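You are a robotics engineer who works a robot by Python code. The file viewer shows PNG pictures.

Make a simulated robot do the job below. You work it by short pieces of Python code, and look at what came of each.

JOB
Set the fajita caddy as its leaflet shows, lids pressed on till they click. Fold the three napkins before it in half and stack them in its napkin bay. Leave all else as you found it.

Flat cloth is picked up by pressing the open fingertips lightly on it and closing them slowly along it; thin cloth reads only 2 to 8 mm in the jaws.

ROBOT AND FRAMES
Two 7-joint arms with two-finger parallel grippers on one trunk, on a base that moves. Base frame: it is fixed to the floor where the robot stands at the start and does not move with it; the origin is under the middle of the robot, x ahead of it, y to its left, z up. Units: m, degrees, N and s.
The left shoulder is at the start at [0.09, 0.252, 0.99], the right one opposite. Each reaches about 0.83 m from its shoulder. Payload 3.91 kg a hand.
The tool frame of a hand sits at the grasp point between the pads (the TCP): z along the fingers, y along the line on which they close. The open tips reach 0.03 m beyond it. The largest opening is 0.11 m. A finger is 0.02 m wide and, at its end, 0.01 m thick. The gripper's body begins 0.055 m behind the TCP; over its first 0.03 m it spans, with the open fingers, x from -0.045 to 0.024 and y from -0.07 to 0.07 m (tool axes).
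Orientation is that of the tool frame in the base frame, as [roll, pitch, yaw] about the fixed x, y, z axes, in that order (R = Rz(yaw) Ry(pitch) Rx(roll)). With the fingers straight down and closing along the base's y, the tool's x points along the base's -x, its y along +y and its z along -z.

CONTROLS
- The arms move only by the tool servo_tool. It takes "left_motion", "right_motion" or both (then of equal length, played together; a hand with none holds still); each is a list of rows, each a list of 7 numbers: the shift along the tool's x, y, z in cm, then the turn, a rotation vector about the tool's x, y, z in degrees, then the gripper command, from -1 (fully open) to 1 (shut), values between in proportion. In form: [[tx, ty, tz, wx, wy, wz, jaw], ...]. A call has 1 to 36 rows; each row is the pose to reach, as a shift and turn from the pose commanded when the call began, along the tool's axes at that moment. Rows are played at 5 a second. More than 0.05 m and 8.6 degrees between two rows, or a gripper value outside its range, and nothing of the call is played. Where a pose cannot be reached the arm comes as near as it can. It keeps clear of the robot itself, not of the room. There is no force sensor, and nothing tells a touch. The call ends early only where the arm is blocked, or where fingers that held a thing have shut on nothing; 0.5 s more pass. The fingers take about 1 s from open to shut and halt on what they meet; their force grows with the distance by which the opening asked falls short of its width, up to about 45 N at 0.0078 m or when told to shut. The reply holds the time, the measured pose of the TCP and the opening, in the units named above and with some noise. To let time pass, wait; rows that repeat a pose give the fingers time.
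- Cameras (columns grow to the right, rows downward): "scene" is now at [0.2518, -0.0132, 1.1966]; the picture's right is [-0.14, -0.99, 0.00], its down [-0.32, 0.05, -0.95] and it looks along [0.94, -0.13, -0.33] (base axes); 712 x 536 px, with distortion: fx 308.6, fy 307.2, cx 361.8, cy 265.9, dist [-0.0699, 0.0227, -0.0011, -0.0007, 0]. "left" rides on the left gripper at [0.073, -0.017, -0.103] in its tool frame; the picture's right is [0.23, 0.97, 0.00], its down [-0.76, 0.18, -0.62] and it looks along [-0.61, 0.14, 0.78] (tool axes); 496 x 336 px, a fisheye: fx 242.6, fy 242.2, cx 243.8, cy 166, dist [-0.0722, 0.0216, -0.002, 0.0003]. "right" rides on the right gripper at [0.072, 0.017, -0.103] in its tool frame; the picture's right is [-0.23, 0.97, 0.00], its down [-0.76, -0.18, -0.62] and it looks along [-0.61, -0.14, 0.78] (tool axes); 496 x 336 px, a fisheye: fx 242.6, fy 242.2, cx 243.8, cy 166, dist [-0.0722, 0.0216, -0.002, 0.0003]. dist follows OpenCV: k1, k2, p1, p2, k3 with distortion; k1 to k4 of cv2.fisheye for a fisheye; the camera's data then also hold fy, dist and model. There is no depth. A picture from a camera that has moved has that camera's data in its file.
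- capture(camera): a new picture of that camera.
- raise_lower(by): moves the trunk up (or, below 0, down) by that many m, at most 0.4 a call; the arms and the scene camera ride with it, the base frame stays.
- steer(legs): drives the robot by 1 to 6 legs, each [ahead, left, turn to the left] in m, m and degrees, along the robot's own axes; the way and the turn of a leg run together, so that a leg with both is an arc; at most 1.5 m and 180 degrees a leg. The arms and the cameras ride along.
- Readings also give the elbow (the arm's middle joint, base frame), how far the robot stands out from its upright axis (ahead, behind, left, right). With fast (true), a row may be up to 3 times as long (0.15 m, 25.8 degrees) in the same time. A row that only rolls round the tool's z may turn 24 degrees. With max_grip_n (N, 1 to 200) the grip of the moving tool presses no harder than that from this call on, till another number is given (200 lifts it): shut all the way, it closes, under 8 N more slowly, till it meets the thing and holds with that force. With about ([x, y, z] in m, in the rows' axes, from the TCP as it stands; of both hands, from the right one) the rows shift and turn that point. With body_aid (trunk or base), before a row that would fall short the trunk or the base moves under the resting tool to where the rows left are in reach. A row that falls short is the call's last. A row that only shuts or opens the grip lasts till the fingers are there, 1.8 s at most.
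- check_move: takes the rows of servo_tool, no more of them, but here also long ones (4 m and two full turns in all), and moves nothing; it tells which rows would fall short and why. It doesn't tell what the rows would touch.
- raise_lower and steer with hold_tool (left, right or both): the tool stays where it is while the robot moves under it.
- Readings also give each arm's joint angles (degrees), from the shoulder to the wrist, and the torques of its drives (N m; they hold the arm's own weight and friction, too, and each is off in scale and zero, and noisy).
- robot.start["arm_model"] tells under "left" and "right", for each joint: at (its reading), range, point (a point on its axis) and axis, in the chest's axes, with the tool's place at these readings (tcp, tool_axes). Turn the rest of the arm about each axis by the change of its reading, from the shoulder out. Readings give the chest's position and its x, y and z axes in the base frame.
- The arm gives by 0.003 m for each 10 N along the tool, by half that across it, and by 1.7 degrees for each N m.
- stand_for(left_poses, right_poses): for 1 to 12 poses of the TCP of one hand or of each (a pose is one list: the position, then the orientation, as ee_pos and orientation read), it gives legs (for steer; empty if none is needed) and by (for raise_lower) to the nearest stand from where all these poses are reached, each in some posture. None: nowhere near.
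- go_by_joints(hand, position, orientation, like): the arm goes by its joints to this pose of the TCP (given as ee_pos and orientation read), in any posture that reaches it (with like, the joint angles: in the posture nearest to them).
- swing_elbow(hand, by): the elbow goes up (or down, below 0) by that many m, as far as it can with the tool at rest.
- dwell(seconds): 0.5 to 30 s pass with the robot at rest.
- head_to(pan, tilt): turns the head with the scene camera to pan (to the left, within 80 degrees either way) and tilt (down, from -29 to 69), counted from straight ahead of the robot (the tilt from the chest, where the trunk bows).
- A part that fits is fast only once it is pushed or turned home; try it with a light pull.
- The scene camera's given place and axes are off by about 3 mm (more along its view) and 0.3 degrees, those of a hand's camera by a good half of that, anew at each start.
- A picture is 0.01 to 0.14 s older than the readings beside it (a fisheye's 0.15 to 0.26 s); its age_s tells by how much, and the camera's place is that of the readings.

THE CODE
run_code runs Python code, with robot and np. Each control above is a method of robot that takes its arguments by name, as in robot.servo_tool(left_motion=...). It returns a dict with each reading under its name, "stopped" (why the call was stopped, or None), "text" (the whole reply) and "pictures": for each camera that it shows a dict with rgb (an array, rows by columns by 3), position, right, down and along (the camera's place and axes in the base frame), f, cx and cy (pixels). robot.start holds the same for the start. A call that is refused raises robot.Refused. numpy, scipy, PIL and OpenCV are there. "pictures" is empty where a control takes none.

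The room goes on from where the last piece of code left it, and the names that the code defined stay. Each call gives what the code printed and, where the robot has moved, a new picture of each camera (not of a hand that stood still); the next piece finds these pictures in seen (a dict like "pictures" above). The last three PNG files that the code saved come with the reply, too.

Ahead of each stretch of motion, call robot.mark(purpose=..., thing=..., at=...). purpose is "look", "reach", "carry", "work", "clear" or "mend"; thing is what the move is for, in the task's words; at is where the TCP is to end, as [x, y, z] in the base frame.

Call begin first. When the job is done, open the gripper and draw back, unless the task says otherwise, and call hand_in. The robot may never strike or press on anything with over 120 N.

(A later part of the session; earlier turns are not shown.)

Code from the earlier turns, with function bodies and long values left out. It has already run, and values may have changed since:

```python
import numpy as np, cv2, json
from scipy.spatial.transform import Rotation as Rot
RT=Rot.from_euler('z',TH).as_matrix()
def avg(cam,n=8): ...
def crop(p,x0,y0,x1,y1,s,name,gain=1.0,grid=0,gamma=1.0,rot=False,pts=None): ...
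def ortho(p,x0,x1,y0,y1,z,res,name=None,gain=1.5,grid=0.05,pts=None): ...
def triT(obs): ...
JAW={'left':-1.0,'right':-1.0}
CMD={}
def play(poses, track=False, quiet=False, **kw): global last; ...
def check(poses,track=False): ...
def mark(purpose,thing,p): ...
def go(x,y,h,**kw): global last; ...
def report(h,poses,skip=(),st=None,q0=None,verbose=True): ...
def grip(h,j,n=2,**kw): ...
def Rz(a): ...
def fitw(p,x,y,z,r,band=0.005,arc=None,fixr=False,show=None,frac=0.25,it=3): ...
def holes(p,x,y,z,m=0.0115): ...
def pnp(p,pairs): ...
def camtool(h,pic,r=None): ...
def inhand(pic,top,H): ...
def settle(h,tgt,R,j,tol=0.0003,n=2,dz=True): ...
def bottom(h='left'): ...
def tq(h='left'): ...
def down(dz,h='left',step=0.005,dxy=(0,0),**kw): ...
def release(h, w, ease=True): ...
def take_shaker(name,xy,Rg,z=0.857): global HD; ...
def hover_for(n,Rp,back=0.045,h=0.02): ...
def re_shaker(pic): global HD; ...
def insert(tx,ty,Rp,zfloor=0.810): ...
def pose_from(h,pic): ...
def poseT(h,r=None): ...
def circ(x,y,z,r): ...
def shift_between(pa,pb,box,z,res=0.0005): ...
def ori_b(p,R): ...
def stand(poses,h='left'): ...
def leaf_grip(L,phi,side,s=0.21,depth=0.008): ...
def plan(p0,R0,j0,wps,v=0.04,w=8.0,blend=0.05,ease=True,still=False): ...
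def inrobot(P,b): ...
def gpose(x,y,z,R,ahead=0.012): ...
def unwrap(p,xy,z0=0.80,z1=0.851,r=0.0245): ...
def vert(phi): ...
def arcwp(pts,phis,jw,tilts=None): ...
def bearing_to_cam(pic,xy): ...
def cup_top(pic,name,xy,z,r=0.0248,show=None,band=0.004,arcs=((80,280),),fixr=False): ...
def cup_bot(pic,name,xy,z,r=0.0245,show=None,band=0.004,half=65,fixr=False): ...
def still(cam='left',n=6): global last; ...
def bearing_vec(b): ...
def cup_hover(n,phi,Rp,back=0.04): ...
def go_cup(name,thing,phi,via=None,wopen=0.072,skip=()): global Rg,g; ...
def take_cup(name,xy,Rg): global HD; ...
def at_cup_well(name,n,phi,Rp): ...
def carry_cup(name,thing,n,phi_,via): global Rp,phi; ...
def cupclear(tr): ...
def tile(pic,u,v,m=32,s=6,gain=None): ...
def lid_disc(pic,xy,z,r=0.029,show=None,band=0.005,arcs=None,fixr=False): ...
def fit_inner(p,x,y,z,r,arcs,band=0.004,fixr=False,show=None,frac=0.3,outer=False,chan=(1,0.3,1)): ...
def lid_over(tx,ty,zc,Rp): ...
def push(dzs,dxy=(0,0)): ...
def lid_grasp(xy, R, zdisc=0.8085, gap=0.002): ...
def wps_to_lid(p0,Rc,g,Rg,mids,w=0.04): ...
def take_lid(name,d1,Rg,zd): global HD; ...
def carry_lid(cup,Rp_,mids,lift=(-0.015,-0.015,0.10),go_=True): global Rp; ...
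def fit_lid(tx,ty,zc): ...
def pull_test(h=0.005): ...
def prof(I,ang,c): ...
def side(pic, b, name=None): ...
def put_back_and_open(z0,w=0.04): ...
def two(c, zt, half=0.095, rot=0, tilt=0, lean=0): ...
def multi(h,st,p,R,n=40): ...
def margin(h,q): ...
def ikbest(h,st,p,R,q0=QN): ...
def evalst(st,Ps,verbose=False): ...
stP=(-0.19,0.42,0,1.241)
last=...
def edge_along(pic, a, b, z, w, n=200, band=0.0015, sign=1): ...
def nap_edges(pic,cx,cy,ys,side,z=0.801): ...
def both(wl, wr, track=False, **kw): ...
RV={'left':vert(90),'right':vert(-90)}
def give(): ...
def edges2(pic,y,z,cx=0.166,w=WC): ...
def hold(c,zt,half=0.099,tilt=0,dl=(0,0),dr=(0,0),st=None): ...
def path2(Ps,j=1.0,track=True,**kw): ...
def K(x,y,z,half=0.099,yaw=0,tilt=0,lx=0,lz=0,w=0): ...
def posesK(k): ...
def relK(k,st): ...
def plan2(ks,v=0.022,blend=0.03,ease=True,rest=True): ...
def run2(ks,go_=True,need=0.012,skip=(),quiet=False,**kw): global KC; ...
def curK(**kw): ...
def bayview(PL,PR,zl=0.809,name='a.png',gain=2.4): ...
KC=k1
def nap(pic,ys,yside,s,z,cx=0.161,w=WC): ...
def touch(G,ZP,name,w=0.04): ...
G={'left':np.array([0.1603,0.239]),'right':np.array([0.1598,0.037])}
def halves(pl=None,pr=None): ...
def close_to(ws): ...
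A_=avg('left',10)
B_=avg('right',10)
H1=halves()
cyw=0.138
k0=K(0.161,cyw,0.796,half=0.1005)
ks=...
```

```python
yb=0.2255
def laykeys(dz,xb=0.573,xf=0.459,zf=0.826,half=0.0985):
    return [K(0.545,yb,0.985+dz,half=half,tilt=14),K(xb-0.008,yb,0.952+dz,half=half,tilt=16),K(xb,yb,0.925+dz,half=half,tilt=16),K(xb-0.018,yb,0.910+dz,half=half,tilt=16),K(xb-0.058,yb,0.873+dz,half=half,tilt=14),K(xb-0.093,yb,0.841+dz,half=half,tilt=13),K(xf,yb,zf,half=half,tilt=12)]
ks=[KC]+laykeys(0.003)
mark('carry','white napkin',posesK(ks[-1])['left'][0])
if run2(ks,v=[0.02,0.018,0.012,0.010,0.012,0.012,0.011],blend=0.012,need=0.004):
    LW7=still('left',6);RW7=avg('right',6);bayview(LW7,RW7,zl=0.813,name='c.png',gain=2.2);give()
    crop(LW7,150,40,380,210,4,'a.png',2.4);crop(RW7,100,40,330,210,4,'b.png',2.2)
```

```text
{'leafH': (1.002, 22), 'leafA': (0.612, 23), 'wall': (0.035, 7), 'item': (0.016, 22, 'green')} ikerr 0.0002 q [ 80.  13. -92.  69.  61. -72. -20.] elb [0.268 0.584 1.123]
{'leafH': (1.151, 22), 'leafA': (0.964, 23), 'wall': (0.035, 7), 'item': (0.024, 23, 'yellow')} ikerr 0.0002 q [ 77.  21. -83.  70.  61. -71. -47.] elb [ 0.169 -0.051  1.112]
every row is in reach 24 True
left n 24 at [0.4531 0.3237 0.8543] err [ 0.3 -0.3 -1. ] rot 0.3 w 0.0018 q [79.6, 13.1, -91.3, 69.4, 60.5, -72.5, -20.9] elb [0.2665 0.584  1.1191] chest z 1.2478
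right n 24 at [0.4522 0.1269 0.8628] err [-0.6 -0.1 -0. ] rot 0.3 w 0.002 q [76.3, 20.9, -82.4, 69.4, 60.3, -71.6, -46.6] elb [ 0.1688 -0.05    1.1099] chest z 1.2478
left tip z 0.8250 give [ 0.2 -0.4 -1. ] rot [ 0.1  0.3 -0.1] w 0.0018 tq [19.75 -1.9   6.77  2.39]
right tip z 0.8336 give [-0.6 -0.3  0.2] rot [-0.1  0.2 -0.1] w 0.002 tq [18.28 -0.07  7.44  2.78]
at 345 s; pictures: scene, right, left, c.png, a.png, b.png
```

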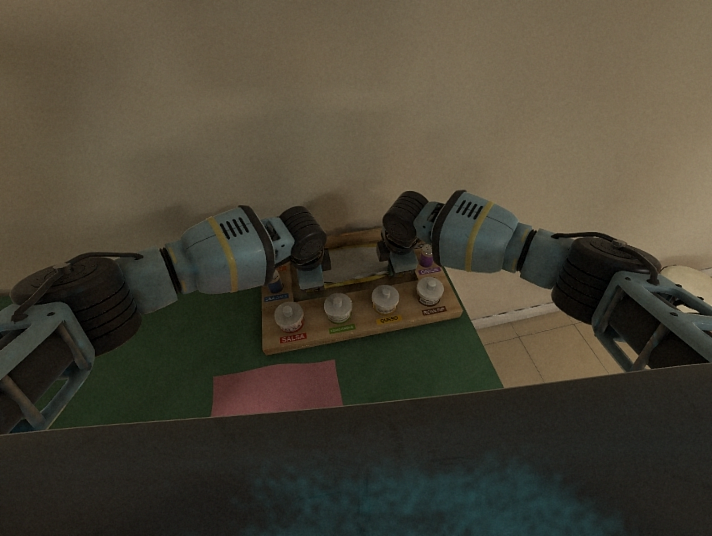

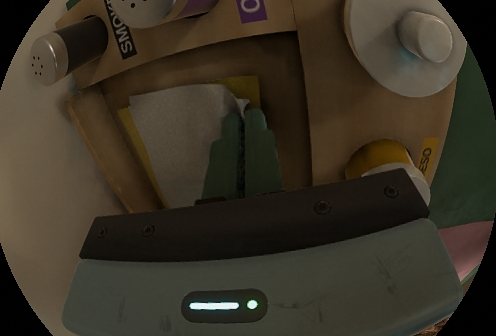

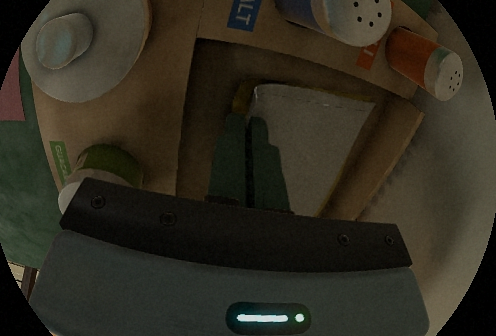

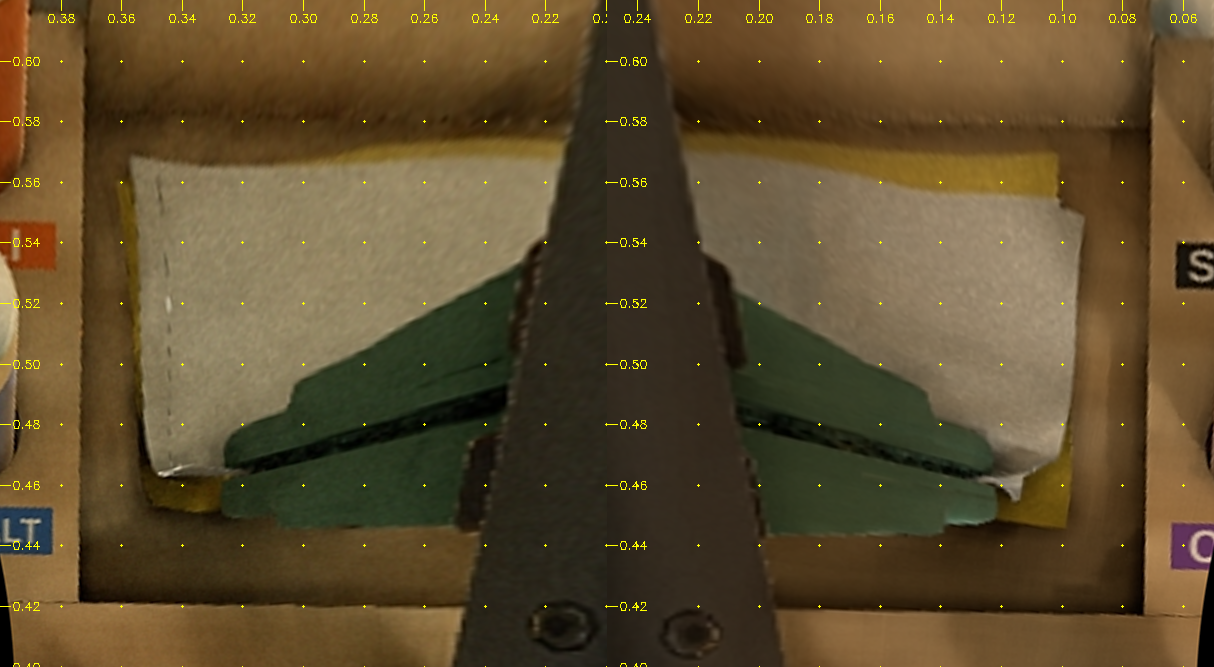

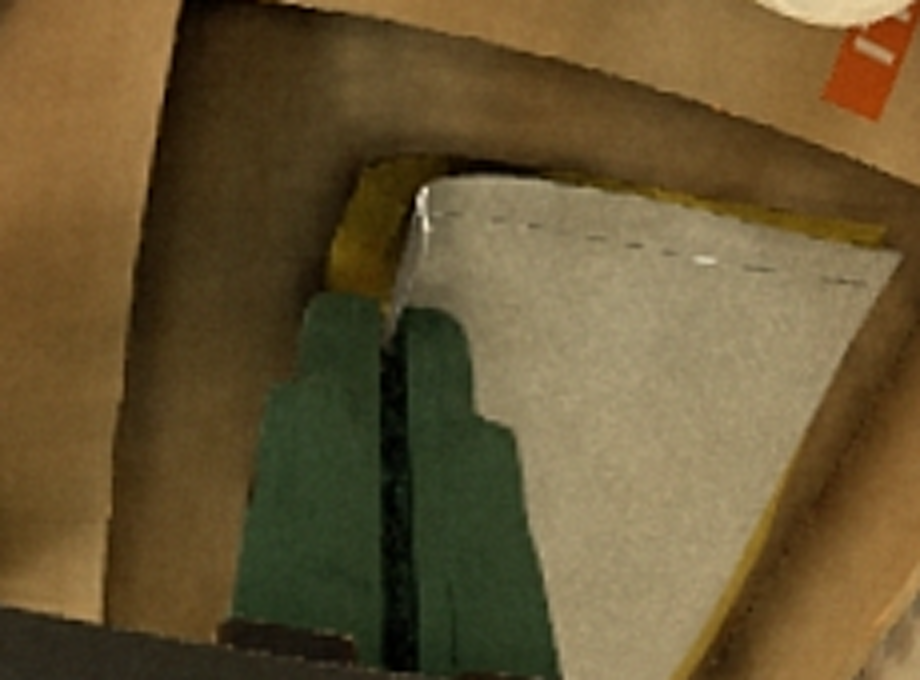

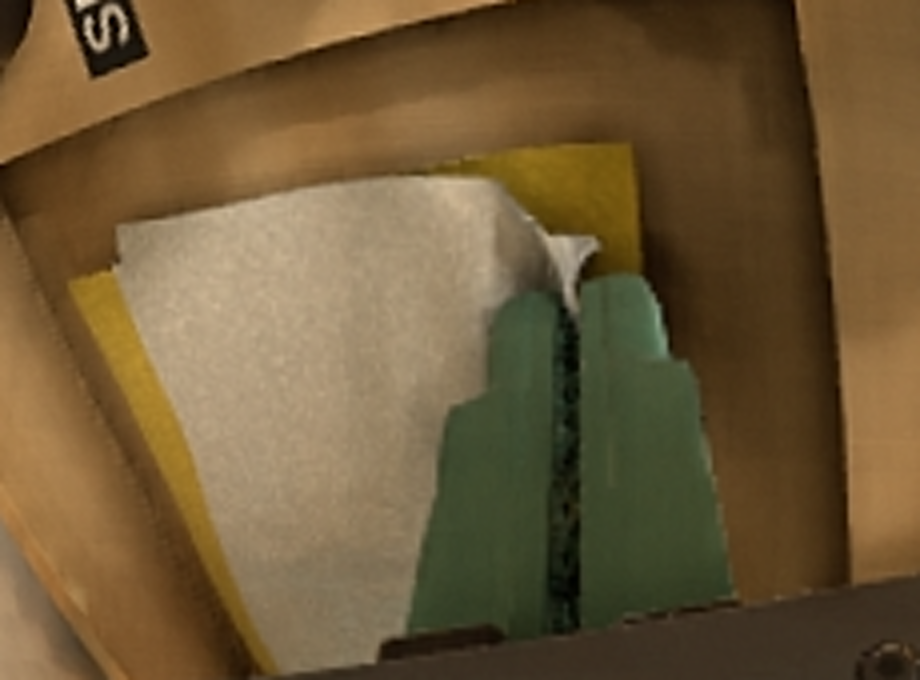

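```python
def letgo(nxt,v):
    k1=KC.copy();k1[8]=0.024;k2=k1.copy();k2[0]-=0.009;k3=k2.copy();k3[2]+=0.026;k3[5]=10
    tr=plan2([k1,k2,k3,K(0.44,0.23,0.925,tilt=6,w=0.03)]+nxt,v=[0.006,0.014,0.03]+v,blend=0.02)
    for h in tr: tr[h]=[posesK(k1)[h]]*2+tr[h];res,_,_=report(h,tr[h]);assert res['item'][0]>0.004
    ck=check(tr,True);assert ck.startswith('every'),ck
    play(tr,track=True)
kp=K(0.165,0.436,0.905,half=0.101,w=0.04);kr=relK(kp,stP);print(kr)
mark('clear','white napkin',posesK(kr)['left'][0])
letgo([kr+[0.07,-0.02,0.025,0,0,3,0,0,0],kr],[0.04,0.035])
SW8=still('scene',8);ortho(SW8,0.30,0.66,-0.02,0.48,0.824,0.0005,'a.png',2.0,grid=0.02)
```

```text
[ 0.2605  0.3027  0.905   0.101  -7.4     0.      0.      0.      0.04  ]
{'leafH': (0.859, 15), 'leafA': (0.612, 16), 'wall': (0.14, 1), 'item': (0.016, 3, 'green')} ikerr 0.0001 q [ 81.  35. -89. 118.  70. -88.  -7.] elb [0.247 0.71  1.144]
{'leafH': (0.976, 15), 'leafA': (0.964, 16), 'wall': (0.14, 1), 'item': (0.024, 3, 'yellow')} ikerr 0.0001 q [ 76.  28. -82. 115.  68. -96.  -6.] elb [ 0.149 -0.089  1.114]
left n 17 at [0.2739 0.4027 0.9355] err [ 0.4 -0.2  0.5] rot 0.1 w 0.0398 q [81.5, 35.5, -89.2, 118.4, 70.5, -88.3, -6.8] elb [0.2474 0.7101 1.1449] chest z 1.2476
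right n 17 at [0.2467 0.2019 0.943 ] err [-0.8 -0.7  0.5] rot 0.2 w 0.041 q [76.1, 28.6, -82.1, 115.5, 67.6, -95.1, -5.7] elb [ 0.1492 -0.0897  1.1149] chest z 1.2476
at 349 s; pictures: scene, right, left, a.png
```

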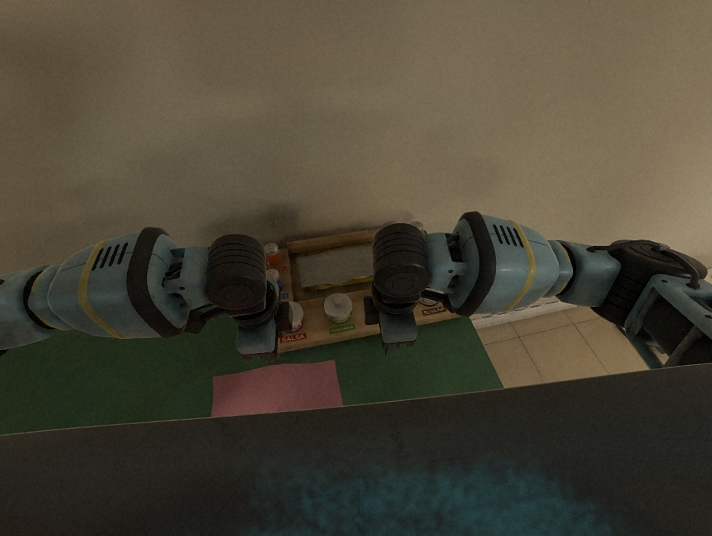

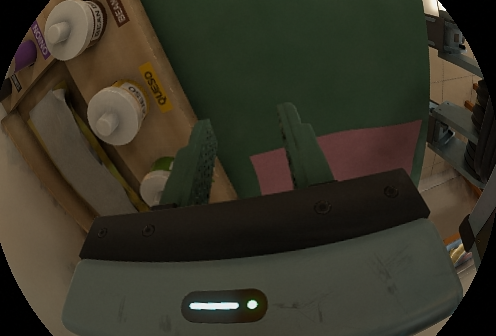

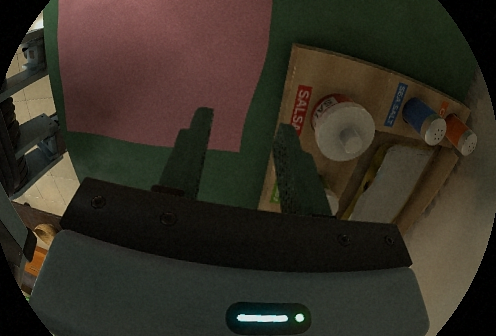

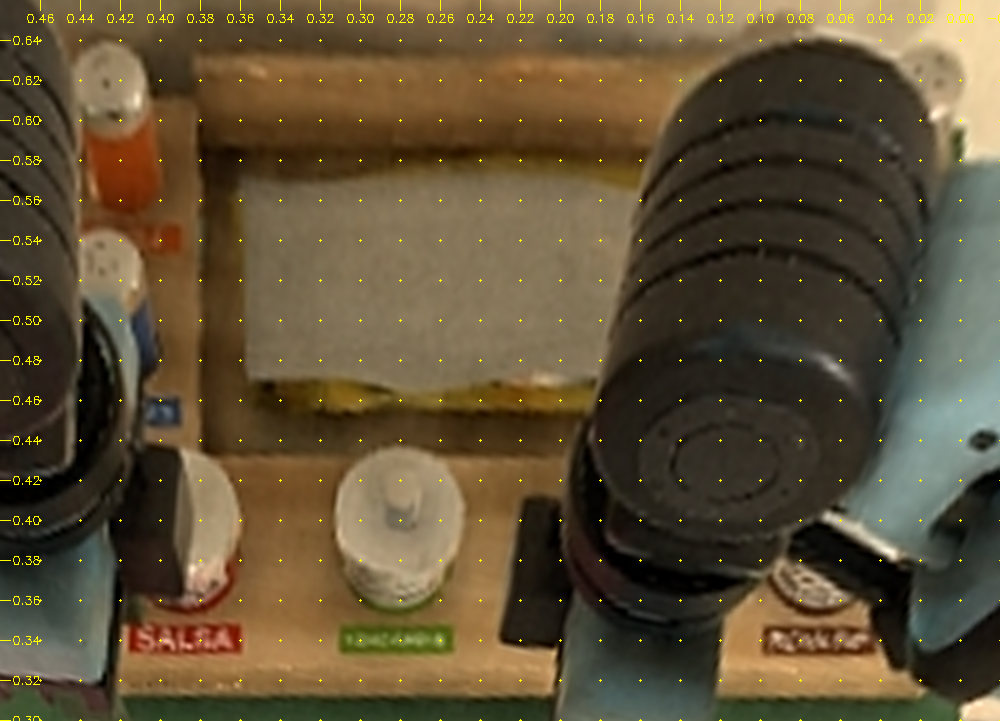

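```python
LW8=avg('left',12);RW8=avg('right',12)
crop(LW8,330,110,460,240,7,'a.png',2.4);crop(RW8,10,70,160,230,6,'b.png',2.2);crop(SW8,270,220,410,310,8,'c.png',2.2)
```

```text
at 349 s; pictures: a.png, b.png, c.png
```

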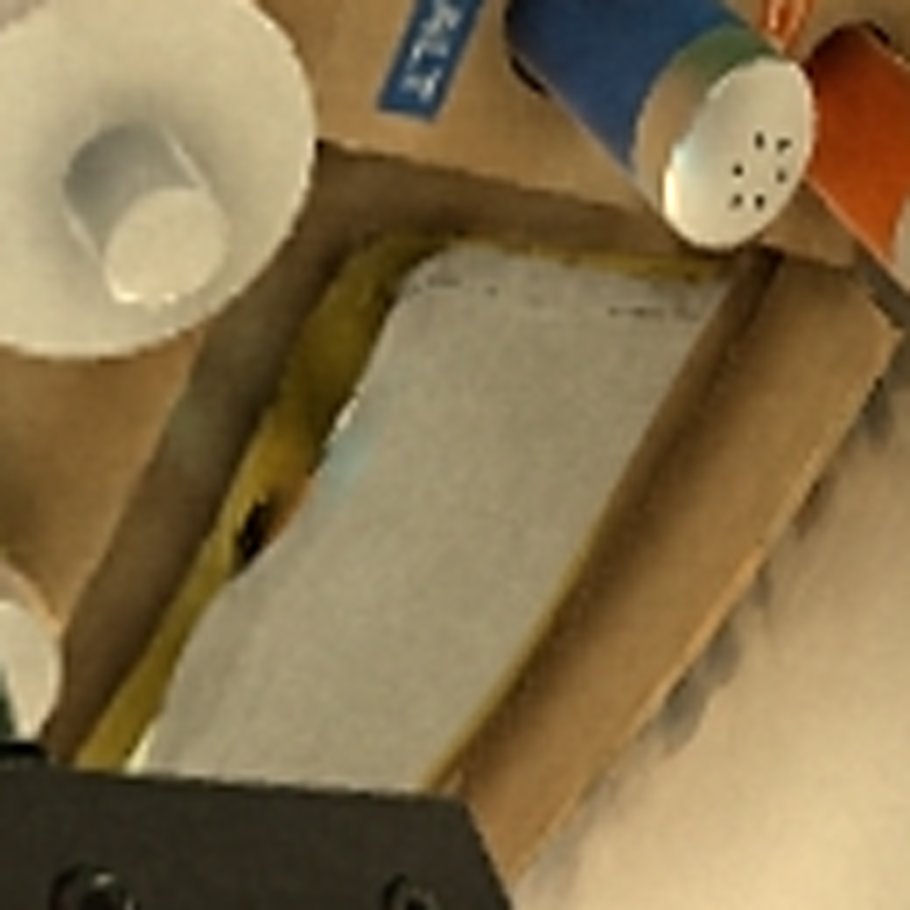

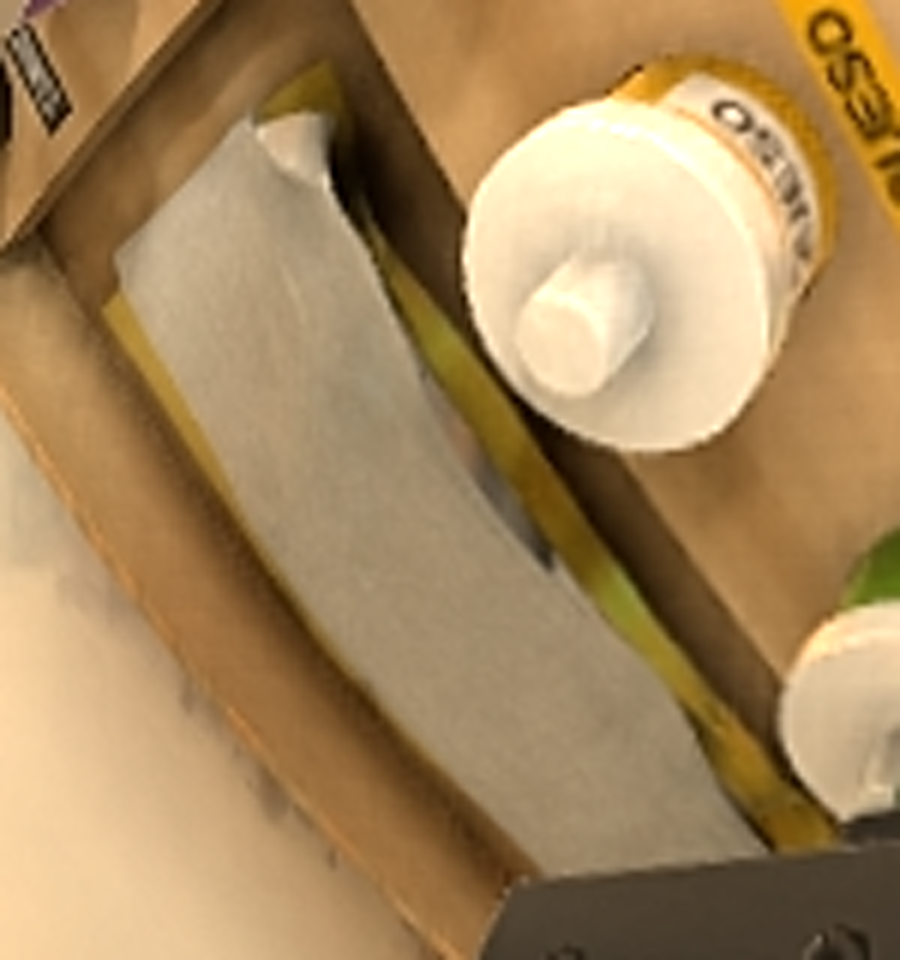

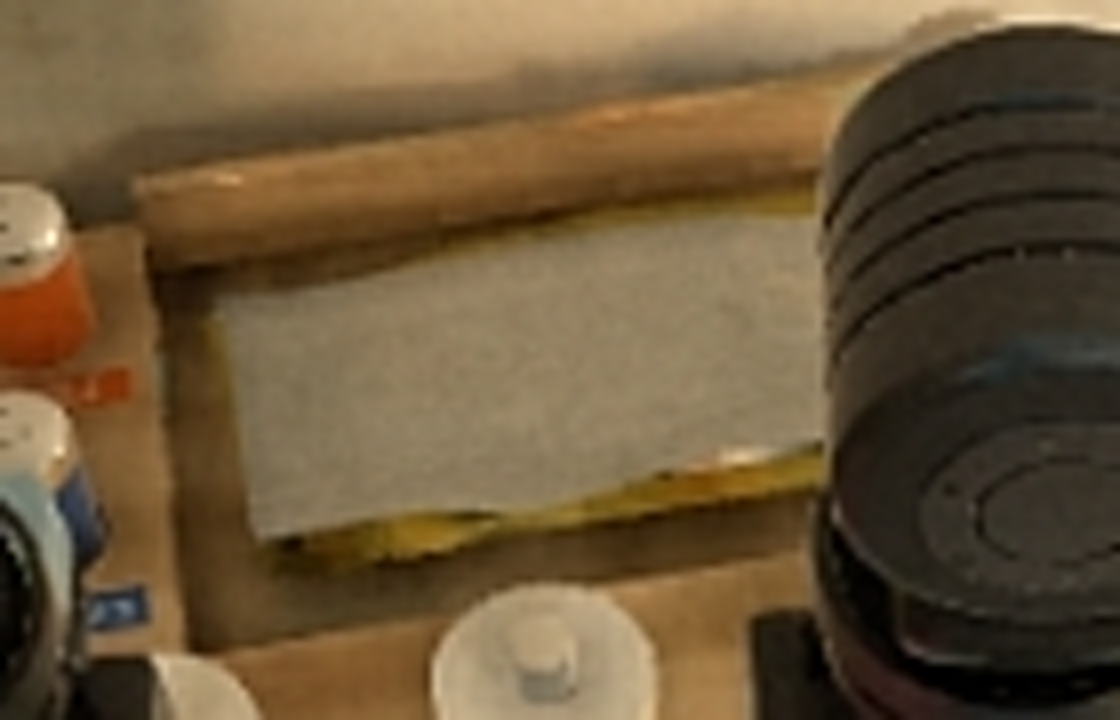

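```python
def shifted(pic,d):
    q=dict(pic);q['position']=np.array(pic['position'])+RT@np.array(d);return q
print(triT([(shifted(SW8,[0,-0.004,-0.012]),301,287),(LW8,386.2,151)]))
mark('reach','pink napkin',posesK(kp)['left'][0]);go(*stP[:3])
LP0=still('left',8);RP0=avg('right',8);print(poseT('left')[0],poseT('right')[0])
ortho(LP0,0.0,0.33,0.35,0.65,0.797,0.0005,'b.png',2.0);ortho(RP0,0.0,0.33,0.22,0.52,0.804,0.0005,'c.png',1.8)
nap(LP0,[0.545,0.53,0.50,0.47,0.45],0.562,1,0.797,cx=0.165);nap(RP0,[0.325,0.34,0.37,0.40,0.42],0.305,-1,0.804,cx=0.163)
```

```text
(array([0.4557, 0.3519, 0.829 ]), array([0.0019, 0.0019]))
base [-0.1917  0.4171 -0.3   ] None t 351.5 [0.41, 0.28, 0.48, 0.45]
[0.1647 0.5364 0.935 ] [0.1633 0.3344 0.9424]
Y 0.545 far 0.2924 near 0.0437 mid 0.1681 len 0.2487 45.2 85.0
Y 0.530 far 0.2918 near 0.0448 mid 0.1683 len 0.2470 47.2 83.8
Y 0.500 far 0.2903 near 0.0441 mid 0.1672 len 0.2463 50.9 76.7
Y 0.470 far 0.2915 near 0.0411 mid 0.1663 len 0.2503 51.8 68.1
Y 0.450 far 0.2996 near 0.0391 mid 0.1693 len 0.2605 0.1 62.4
side 0.5625 72.0 mean mid 0.1678
Y 0.325 far 0.2771 near 0.0277 mid 0.1524 len 0.2494 54.9 52.3
Y 0.340 far 0.2784 near 0.0304 mid 0.1544 len 0.2479 52.0 51.2
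Y 0.370 far 0.2832 near 0.0362 mid 0.1597 len 0.2470 53.7 51.6
Y 0.400 far 0.2893 near 0.0389 mid 0.1641 len 0.2503 53.8 54.6
Y 0.420 far 0.2956 near 0.0397 mid 0.1676 len 0.2559 4.1 58.9
side 0.3030 53.3 mean mid 0.1596
at 352 s; pictures: scene, right, left, b.png, c.png
```

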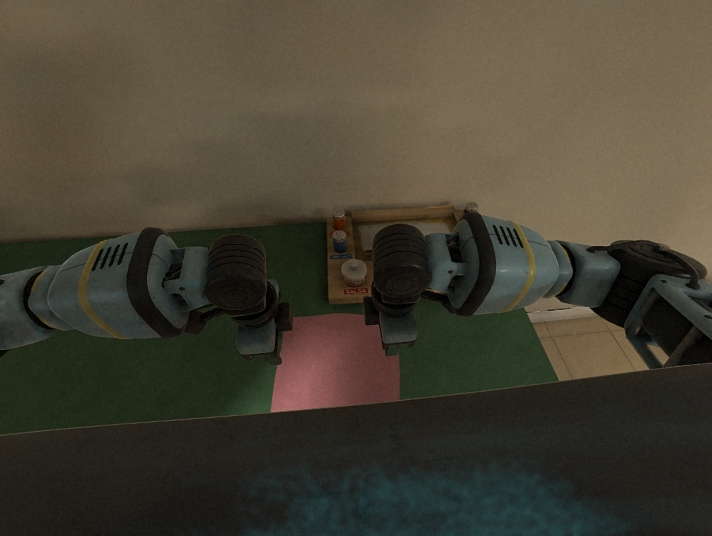

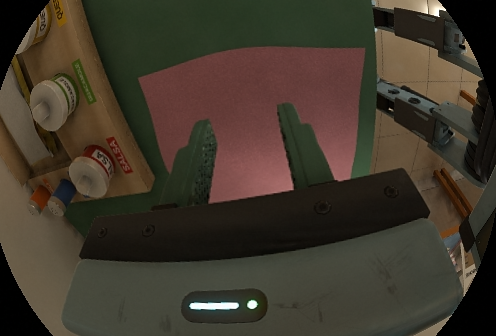

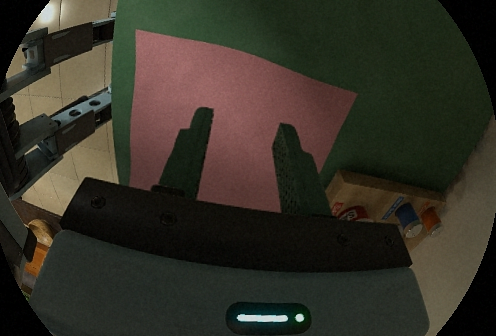

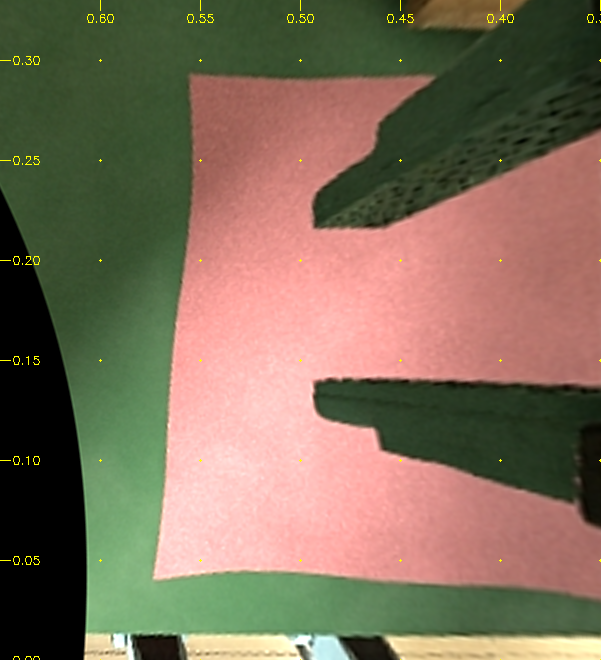

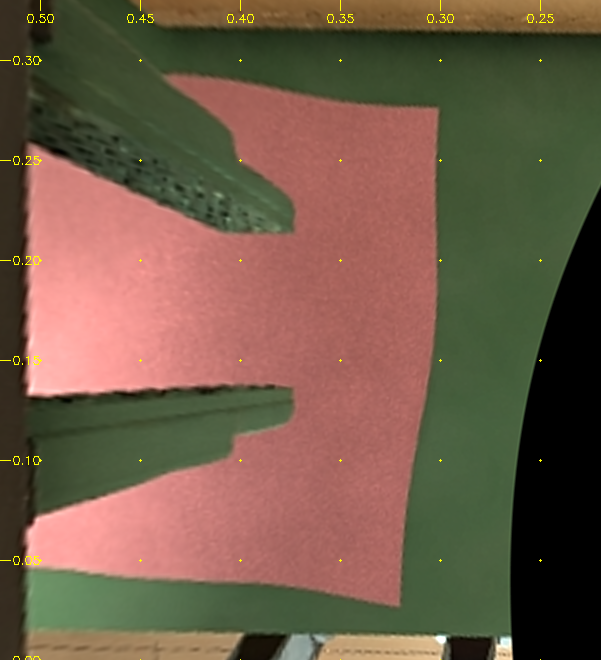

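```python
yw=-3.8
RVt={'left':Rz(yw)@Rot.from_euler('y',0.35,degrees=True).as_matrix()@RV['left'],'right':Rz(yw)@RV['right']}
for h in ('left','right'): CMD[h]=poseT(h)
G={'left':np.array([0.1668,0.5345]),'right':np.array([0.1542,0.3325])};ZP={'left':0.7933,'right':0.8008};ZC={'left':0.7975,'right':0.804}
touch(G,ZP,'pink napkin');H0=halves()
gv={h:poseT(h)[0][2]-CMD[h][0][2] for h in G}
if all(0.002<gv[h]<0.005 for h in G):
    mark('work','pink napkin',CMD['left'][0]);close_to((0.036,0.032,0.028,0.024,0.024));H1=halves();give()
    crop(H1['left'][2],40,20,456,230,2.5,'a.png',2);crop(H1['right'][2],40,20,456,230,2.5,'b.png',1.8)
```

```text
left tip z 0.7966 give [0.6 0.  3.3] rot [ 0.2 -0.  -0.1] w 0.0398 tq [11.27 -0.02  4.5   2.31]
right tip z 0.8038 give [-0.   0.8  3. ] rot [-0.1  0.1  0. ] w 0.0394 tq [10.49 -0.24  4.98  2.21]
left far 0.2911 near 0.0446 | from fingers: far 0.1239 near 0.1226
right far 0.2740 near 0.0323 | from fingers: far 0.1199 near 0.1219
left far 0.2855 near 0.0518 | from fingers: far 0.1192 near 0.1145
right far 0.2725 near 0.0354 | from fingers: far 0.1192 near 0.1179
left tip z 0.7966 give [-0.3 -0.3  3.3] rot [-0.  -0.1 -0.3] w 0.0239 tq [11.29  1.29  4.94  2.18]
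right tip z 0.8039 give [-0.9  0.7  3.1] rot [0.2 0.  0.1] w 0.0234 tq [10.91  1.13  5.06  2.45]
at 356 s; pictures: scene, right, left, a.png, b.png
```

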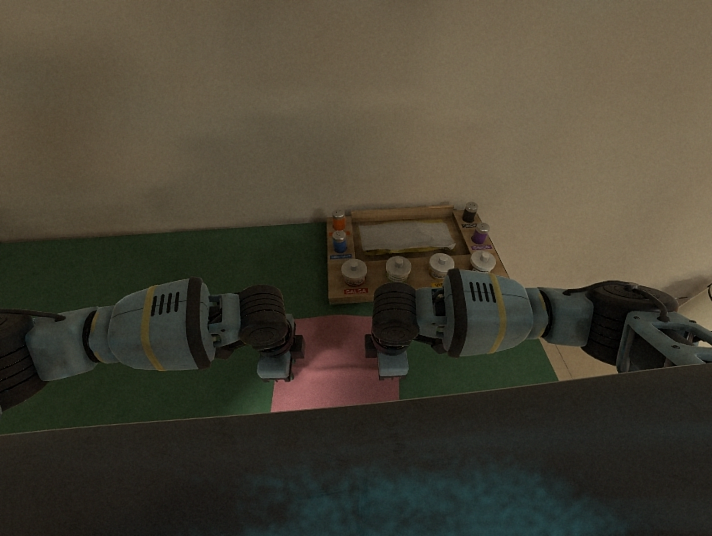

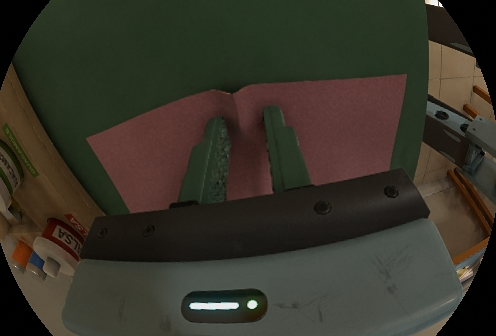

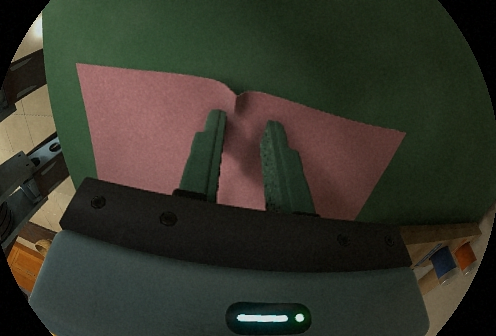

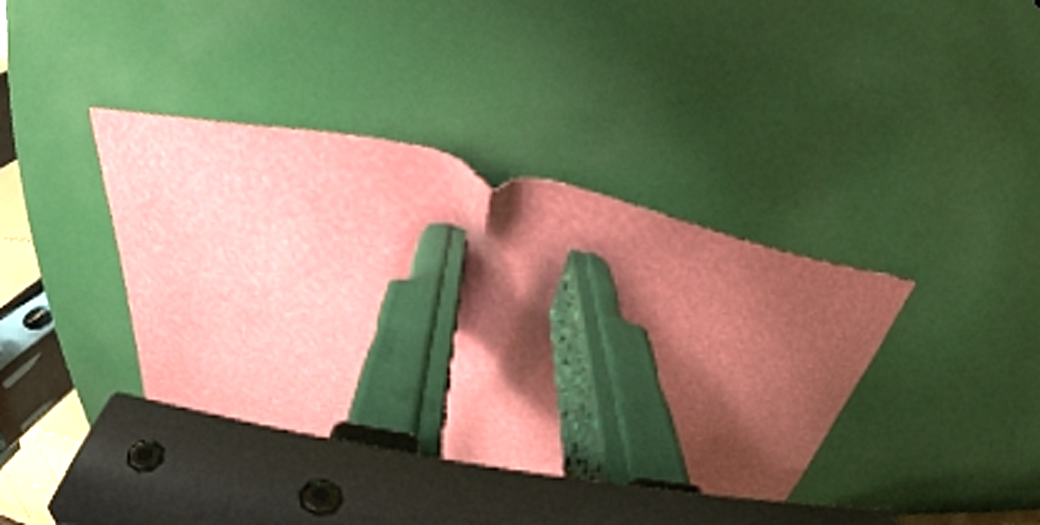

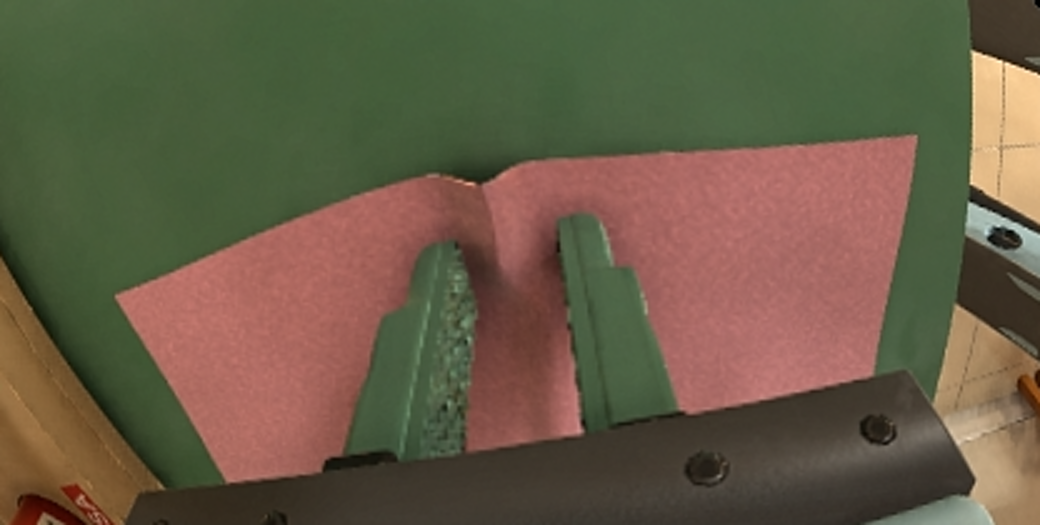

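```python
close_to((0.020,0.016,0.012,0.008,0.004,0,0));H1=halves()
if not last['stopped']: give()
crop(H1['left'][2],40,20,456,230,2.5,'a.png',2);crop(H1['right'][2],40,20,456,230,2.5,'b.png',1.8)
```

```text
left far 0.2761 near 0.0849 | from fingers: far 0.1088 near 0.0824
right far 0.2616 near 0.0500 | from fingers: far 0.1078 near 0.1038
left tip z 0.7967 give [ 0.7 -1.2  3.4] rot [-0.3 -0.1  0.2] w 0.0018 tq [10.9   1.33  4.16  2.61]
right tip z 0.8038 give [-0.5  1.   3. ] rot [ 0.3 -0.1  0.2] w 0.0018 tq [10.89  1.05  5.    2.41]
at 359 s; pictures: scene, right, left, a.png, b.png
```

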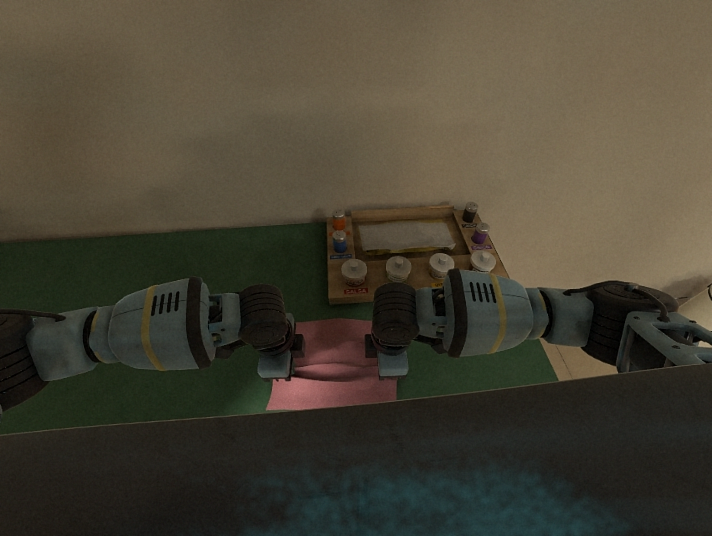

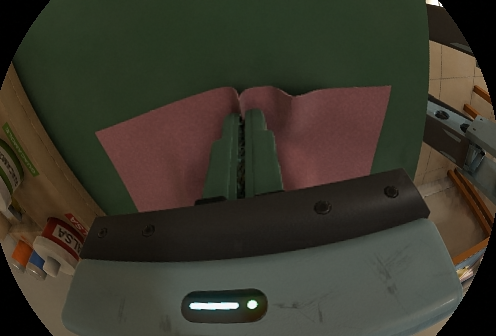

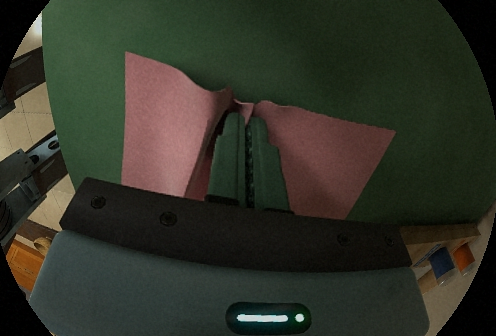

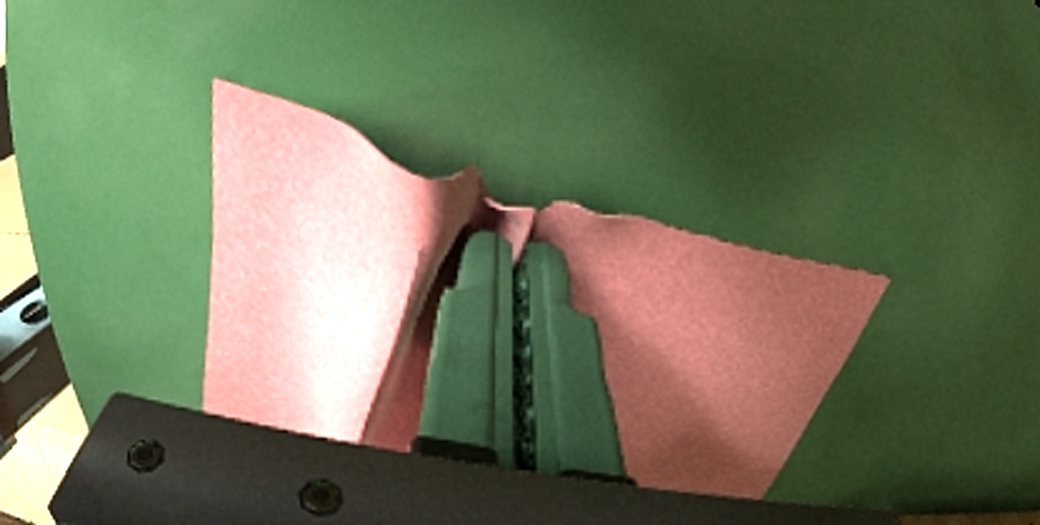

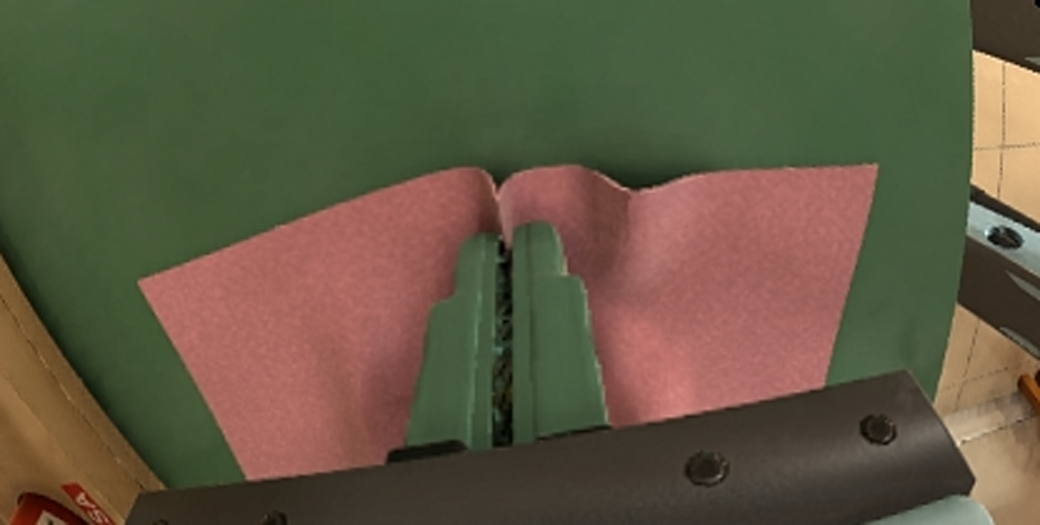

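```python
stB2=(-0.095,0.332,-7.6,1.241)
cx_,cy_=(G['left']+G['right'])/2
k0=K(cx_,cy_,0.7935,half=0.1012,yaw=yw)
kc=relK(K(0.47,0.2255,1.025,half=0.0985,tilt=11),stB2);print(kc)
ks=[k0,K(cx_,cy_,0.83,half=0.099,yaw=yw),K(cx_+0.004,cy_,0.915,half=0.099,yaw=yw),K(0.24,cy_-0.005,1.02,half=0.099,tilt=6,yaw=1),kc]
mark('work','pink napkin',posesK(kc)['left'][0])
if run2(ks,v=[0.016,0.022,0.028,0.028],blend=0.03):
    LP4=still('left',6);RP4=avg('right',6);SP4=avg('scene',6)
    crop(LP4,80,0,416,210,3,'a.png',2.2);crop(RP4,80,0,416,210,3,'b.png',2.0);crop(SP4,240,150,500,340,4,'c.png',2.2)
```

```text
[ 0.3822  0.3833  1.025   0.0985  7.3    11.      0.      0.      0.    ]
{'leafH': (0.676, 0), 'leafA': (0.469, 0), 'wall': (0.226, 19), 'item': (0.156, 19, 'red')} ikerr 0.0002 q [ 96.  16. -82.  78.  73. -91. -22.] elb [0.156 0.73  1.216]
{'leafH': (0.803, 0), 'leafA': (0.838, 0), 'wall': (0.201, 19), 'item': (0.127, 0, 'green')} ikerr 0.0002 q [ 92.  23. -74.  77.  71. -92. -47.] elb [0.14  0.063 1.2  ]
every row is in reach 20 True
left n 20 at [0.3637 0.4797 1.0543] err [-0.3 -0.6 -0.1] rot 0.3 w 0.0018 q [95.7, 15.8, -81.5, 78.1, 72.7, -91.6, -21.8] elb [0.1552 0.7317 1.2151] chest z 1.2477
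right n 20 at [0.389  0.2847 1.062 ] err [-0.  -0.2  0.1] rot 0.2 w 0.0018 q [92.2, 23.0, -73.8, 76.8, 70.8, -91.8, -46.9] elb [0.1395 0.0621 1.2   ] chest z 1.2477
at 364 s; pictures: scene, right, left, a.png, b.png, c.png
```

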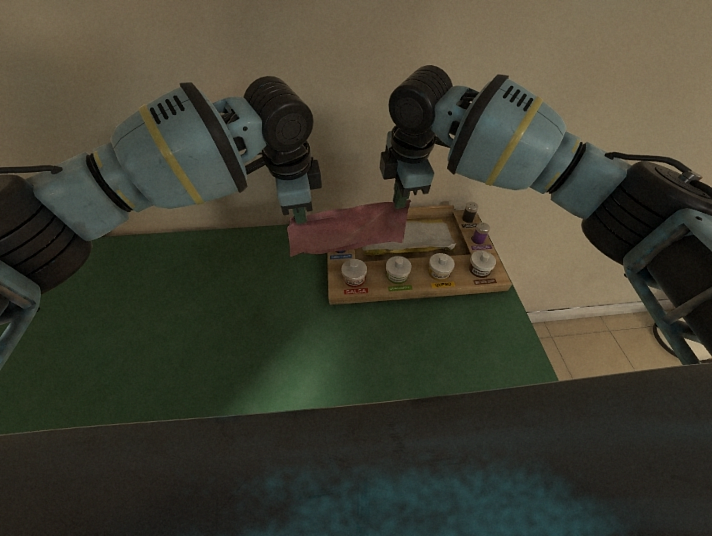

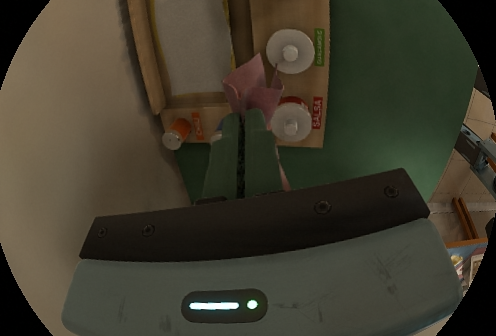

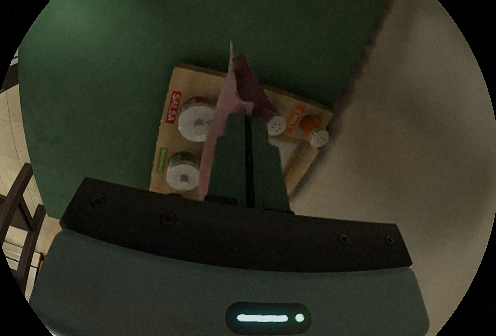

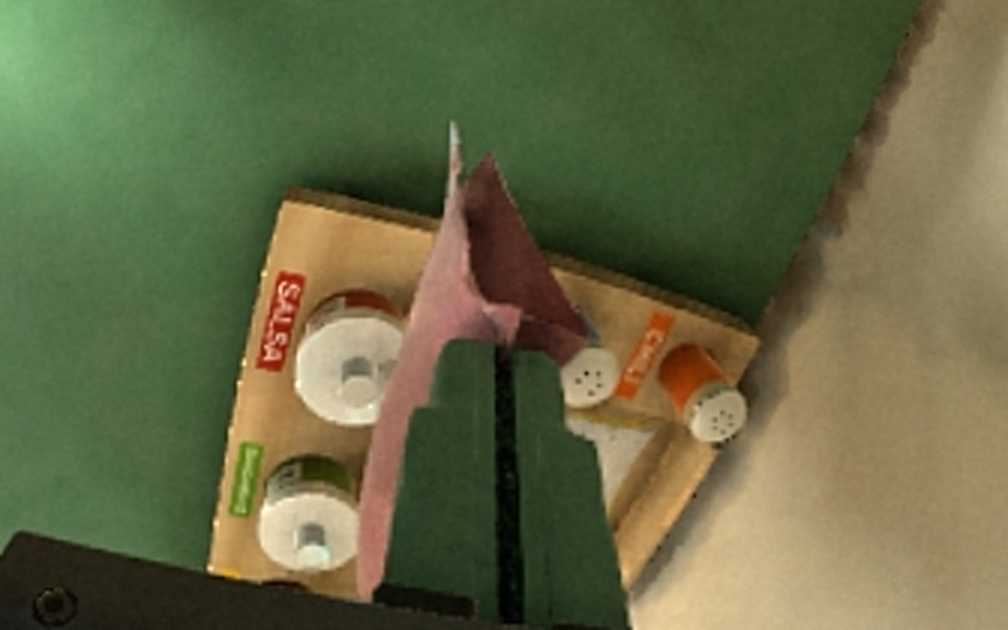

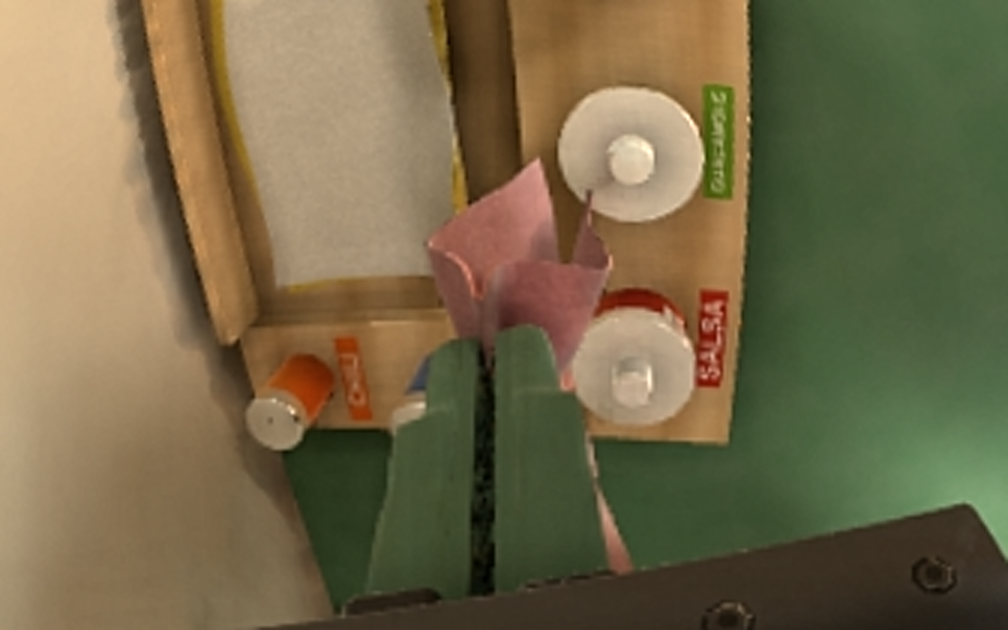

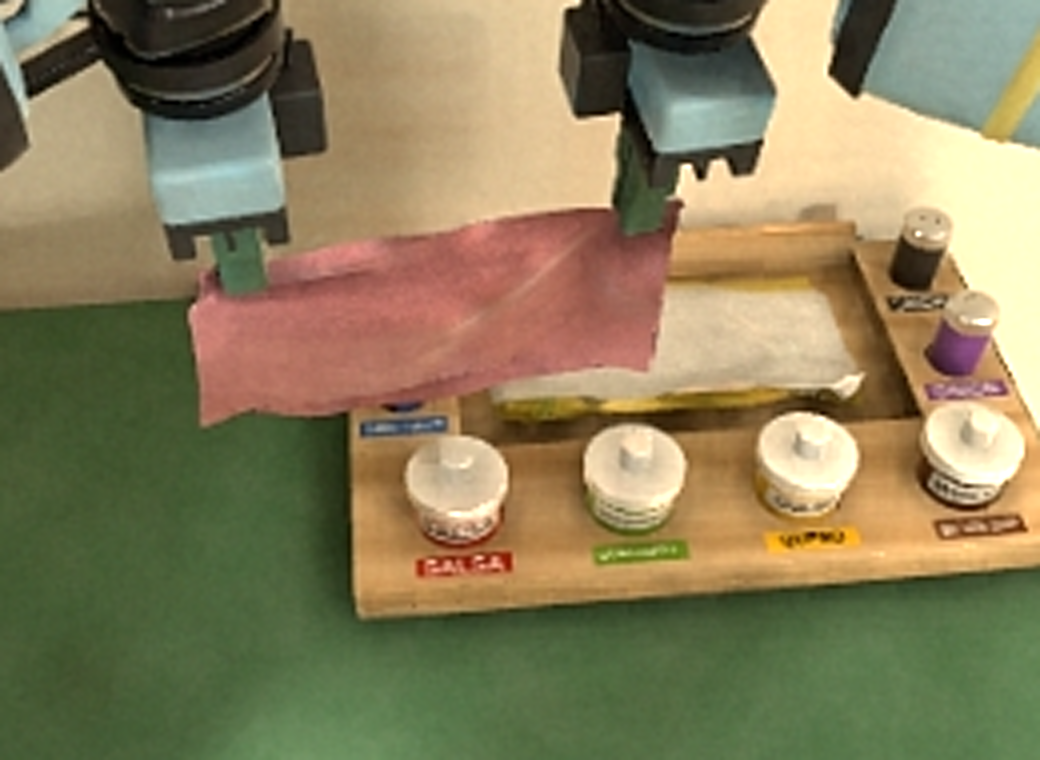

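```python
mark('carry','pink napkin',posesK(K(0.457,yb,0.832,tilt=12))['left'][0]);go(*stB2[:3])
k0=curK();print(k0,last['left_gripper_width'],last['right_gripper_width'])
assert all(0.0008<last[h+'_gripper_width']<0.008 for h in G)
lk=laykeys(0.006,xb=0.574,xf=0.457,zf=0.832,half=0.0995)
lk[-2][2]+=0.002
ks=[k0]+lk
if run2(ks,v=[0.02,0.018,0.012,0.010,0.012,0.012,0.011],blend=0.012,need=0.004):
    LP7=still('left',6);RP7=avg('right',6);bayview(LP7,RP7,zl=0.816,name='c.png',gain=2.2);give()
    crop(LP7,150,40,380,210,4,'a.png',2.4);crop(RP7,100,40,330,210,4,'b.png',2.2)
```

```text
base [-0.0984  0.3351 -7.8   ] None t 365.9 [0.63, 0.28, 0.39, 0.43]
[ 0.468   0.225   1.0249  0.0987 -0.1767 11.0882 -0.0008  0.0003  0.    ] 0.0018 0.0018
{'leafH': (1.001, 24), 'leafA': (0.608, 25), 'wall': (0.034, 9), 'item': (0.022, 24, 'green')} ikerr 0.0002 q [ 80.  13. -90.  70.  60. -73. -21.] elb [0.266 0.587 1.12 ]
{'leafH': (1.151, 24), 'leafA': (0.958, 0), 'wall': (0.034, 9), 'item': (0.03, 25, 'yellow')} ikerr 0.0002 q [ 76.  22. -81.  70.  60. -72. -48.] elb [ 0.164 -0.049  1.111]
every row is in reach 26 True
left n 26 at [0.4506 0.325  0.8614] err [-0.2 -0.   0. ] rot 0.2 w 0.0018 q [79.2, 13.5, -89.7, 70.7, 59.2, -74.0, -20.5] elb [0.266 0.589 1.119] chest z 1.2481
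right n 26 at [0.4506 0.126  0.8693] err [-0.1 -0.   0.4] rot 0.3 w 0.0018 q [75.8, 21.6, -80.5, 70.4, 59.4, -72.4, -47.5] elb [ 0.1629 -0.0503  1.109 ] chest z 1.2481
left tip z 0.8320 give [-0.2 -0.   0. ] rot [ 0.2 -0.1 -0.1] w 0.0018 tq [19.72 -1.49  6.84  2.15]
right tip z 0.8400 give [-0.1  0.2  0.4] rot [ 0.2 -0.3  0.1] w 0.0018 tq [18.22 -0.12  7.48  2.49]
at 372 s; pictures: scene, right, left, c.png, a.png, b.png
```

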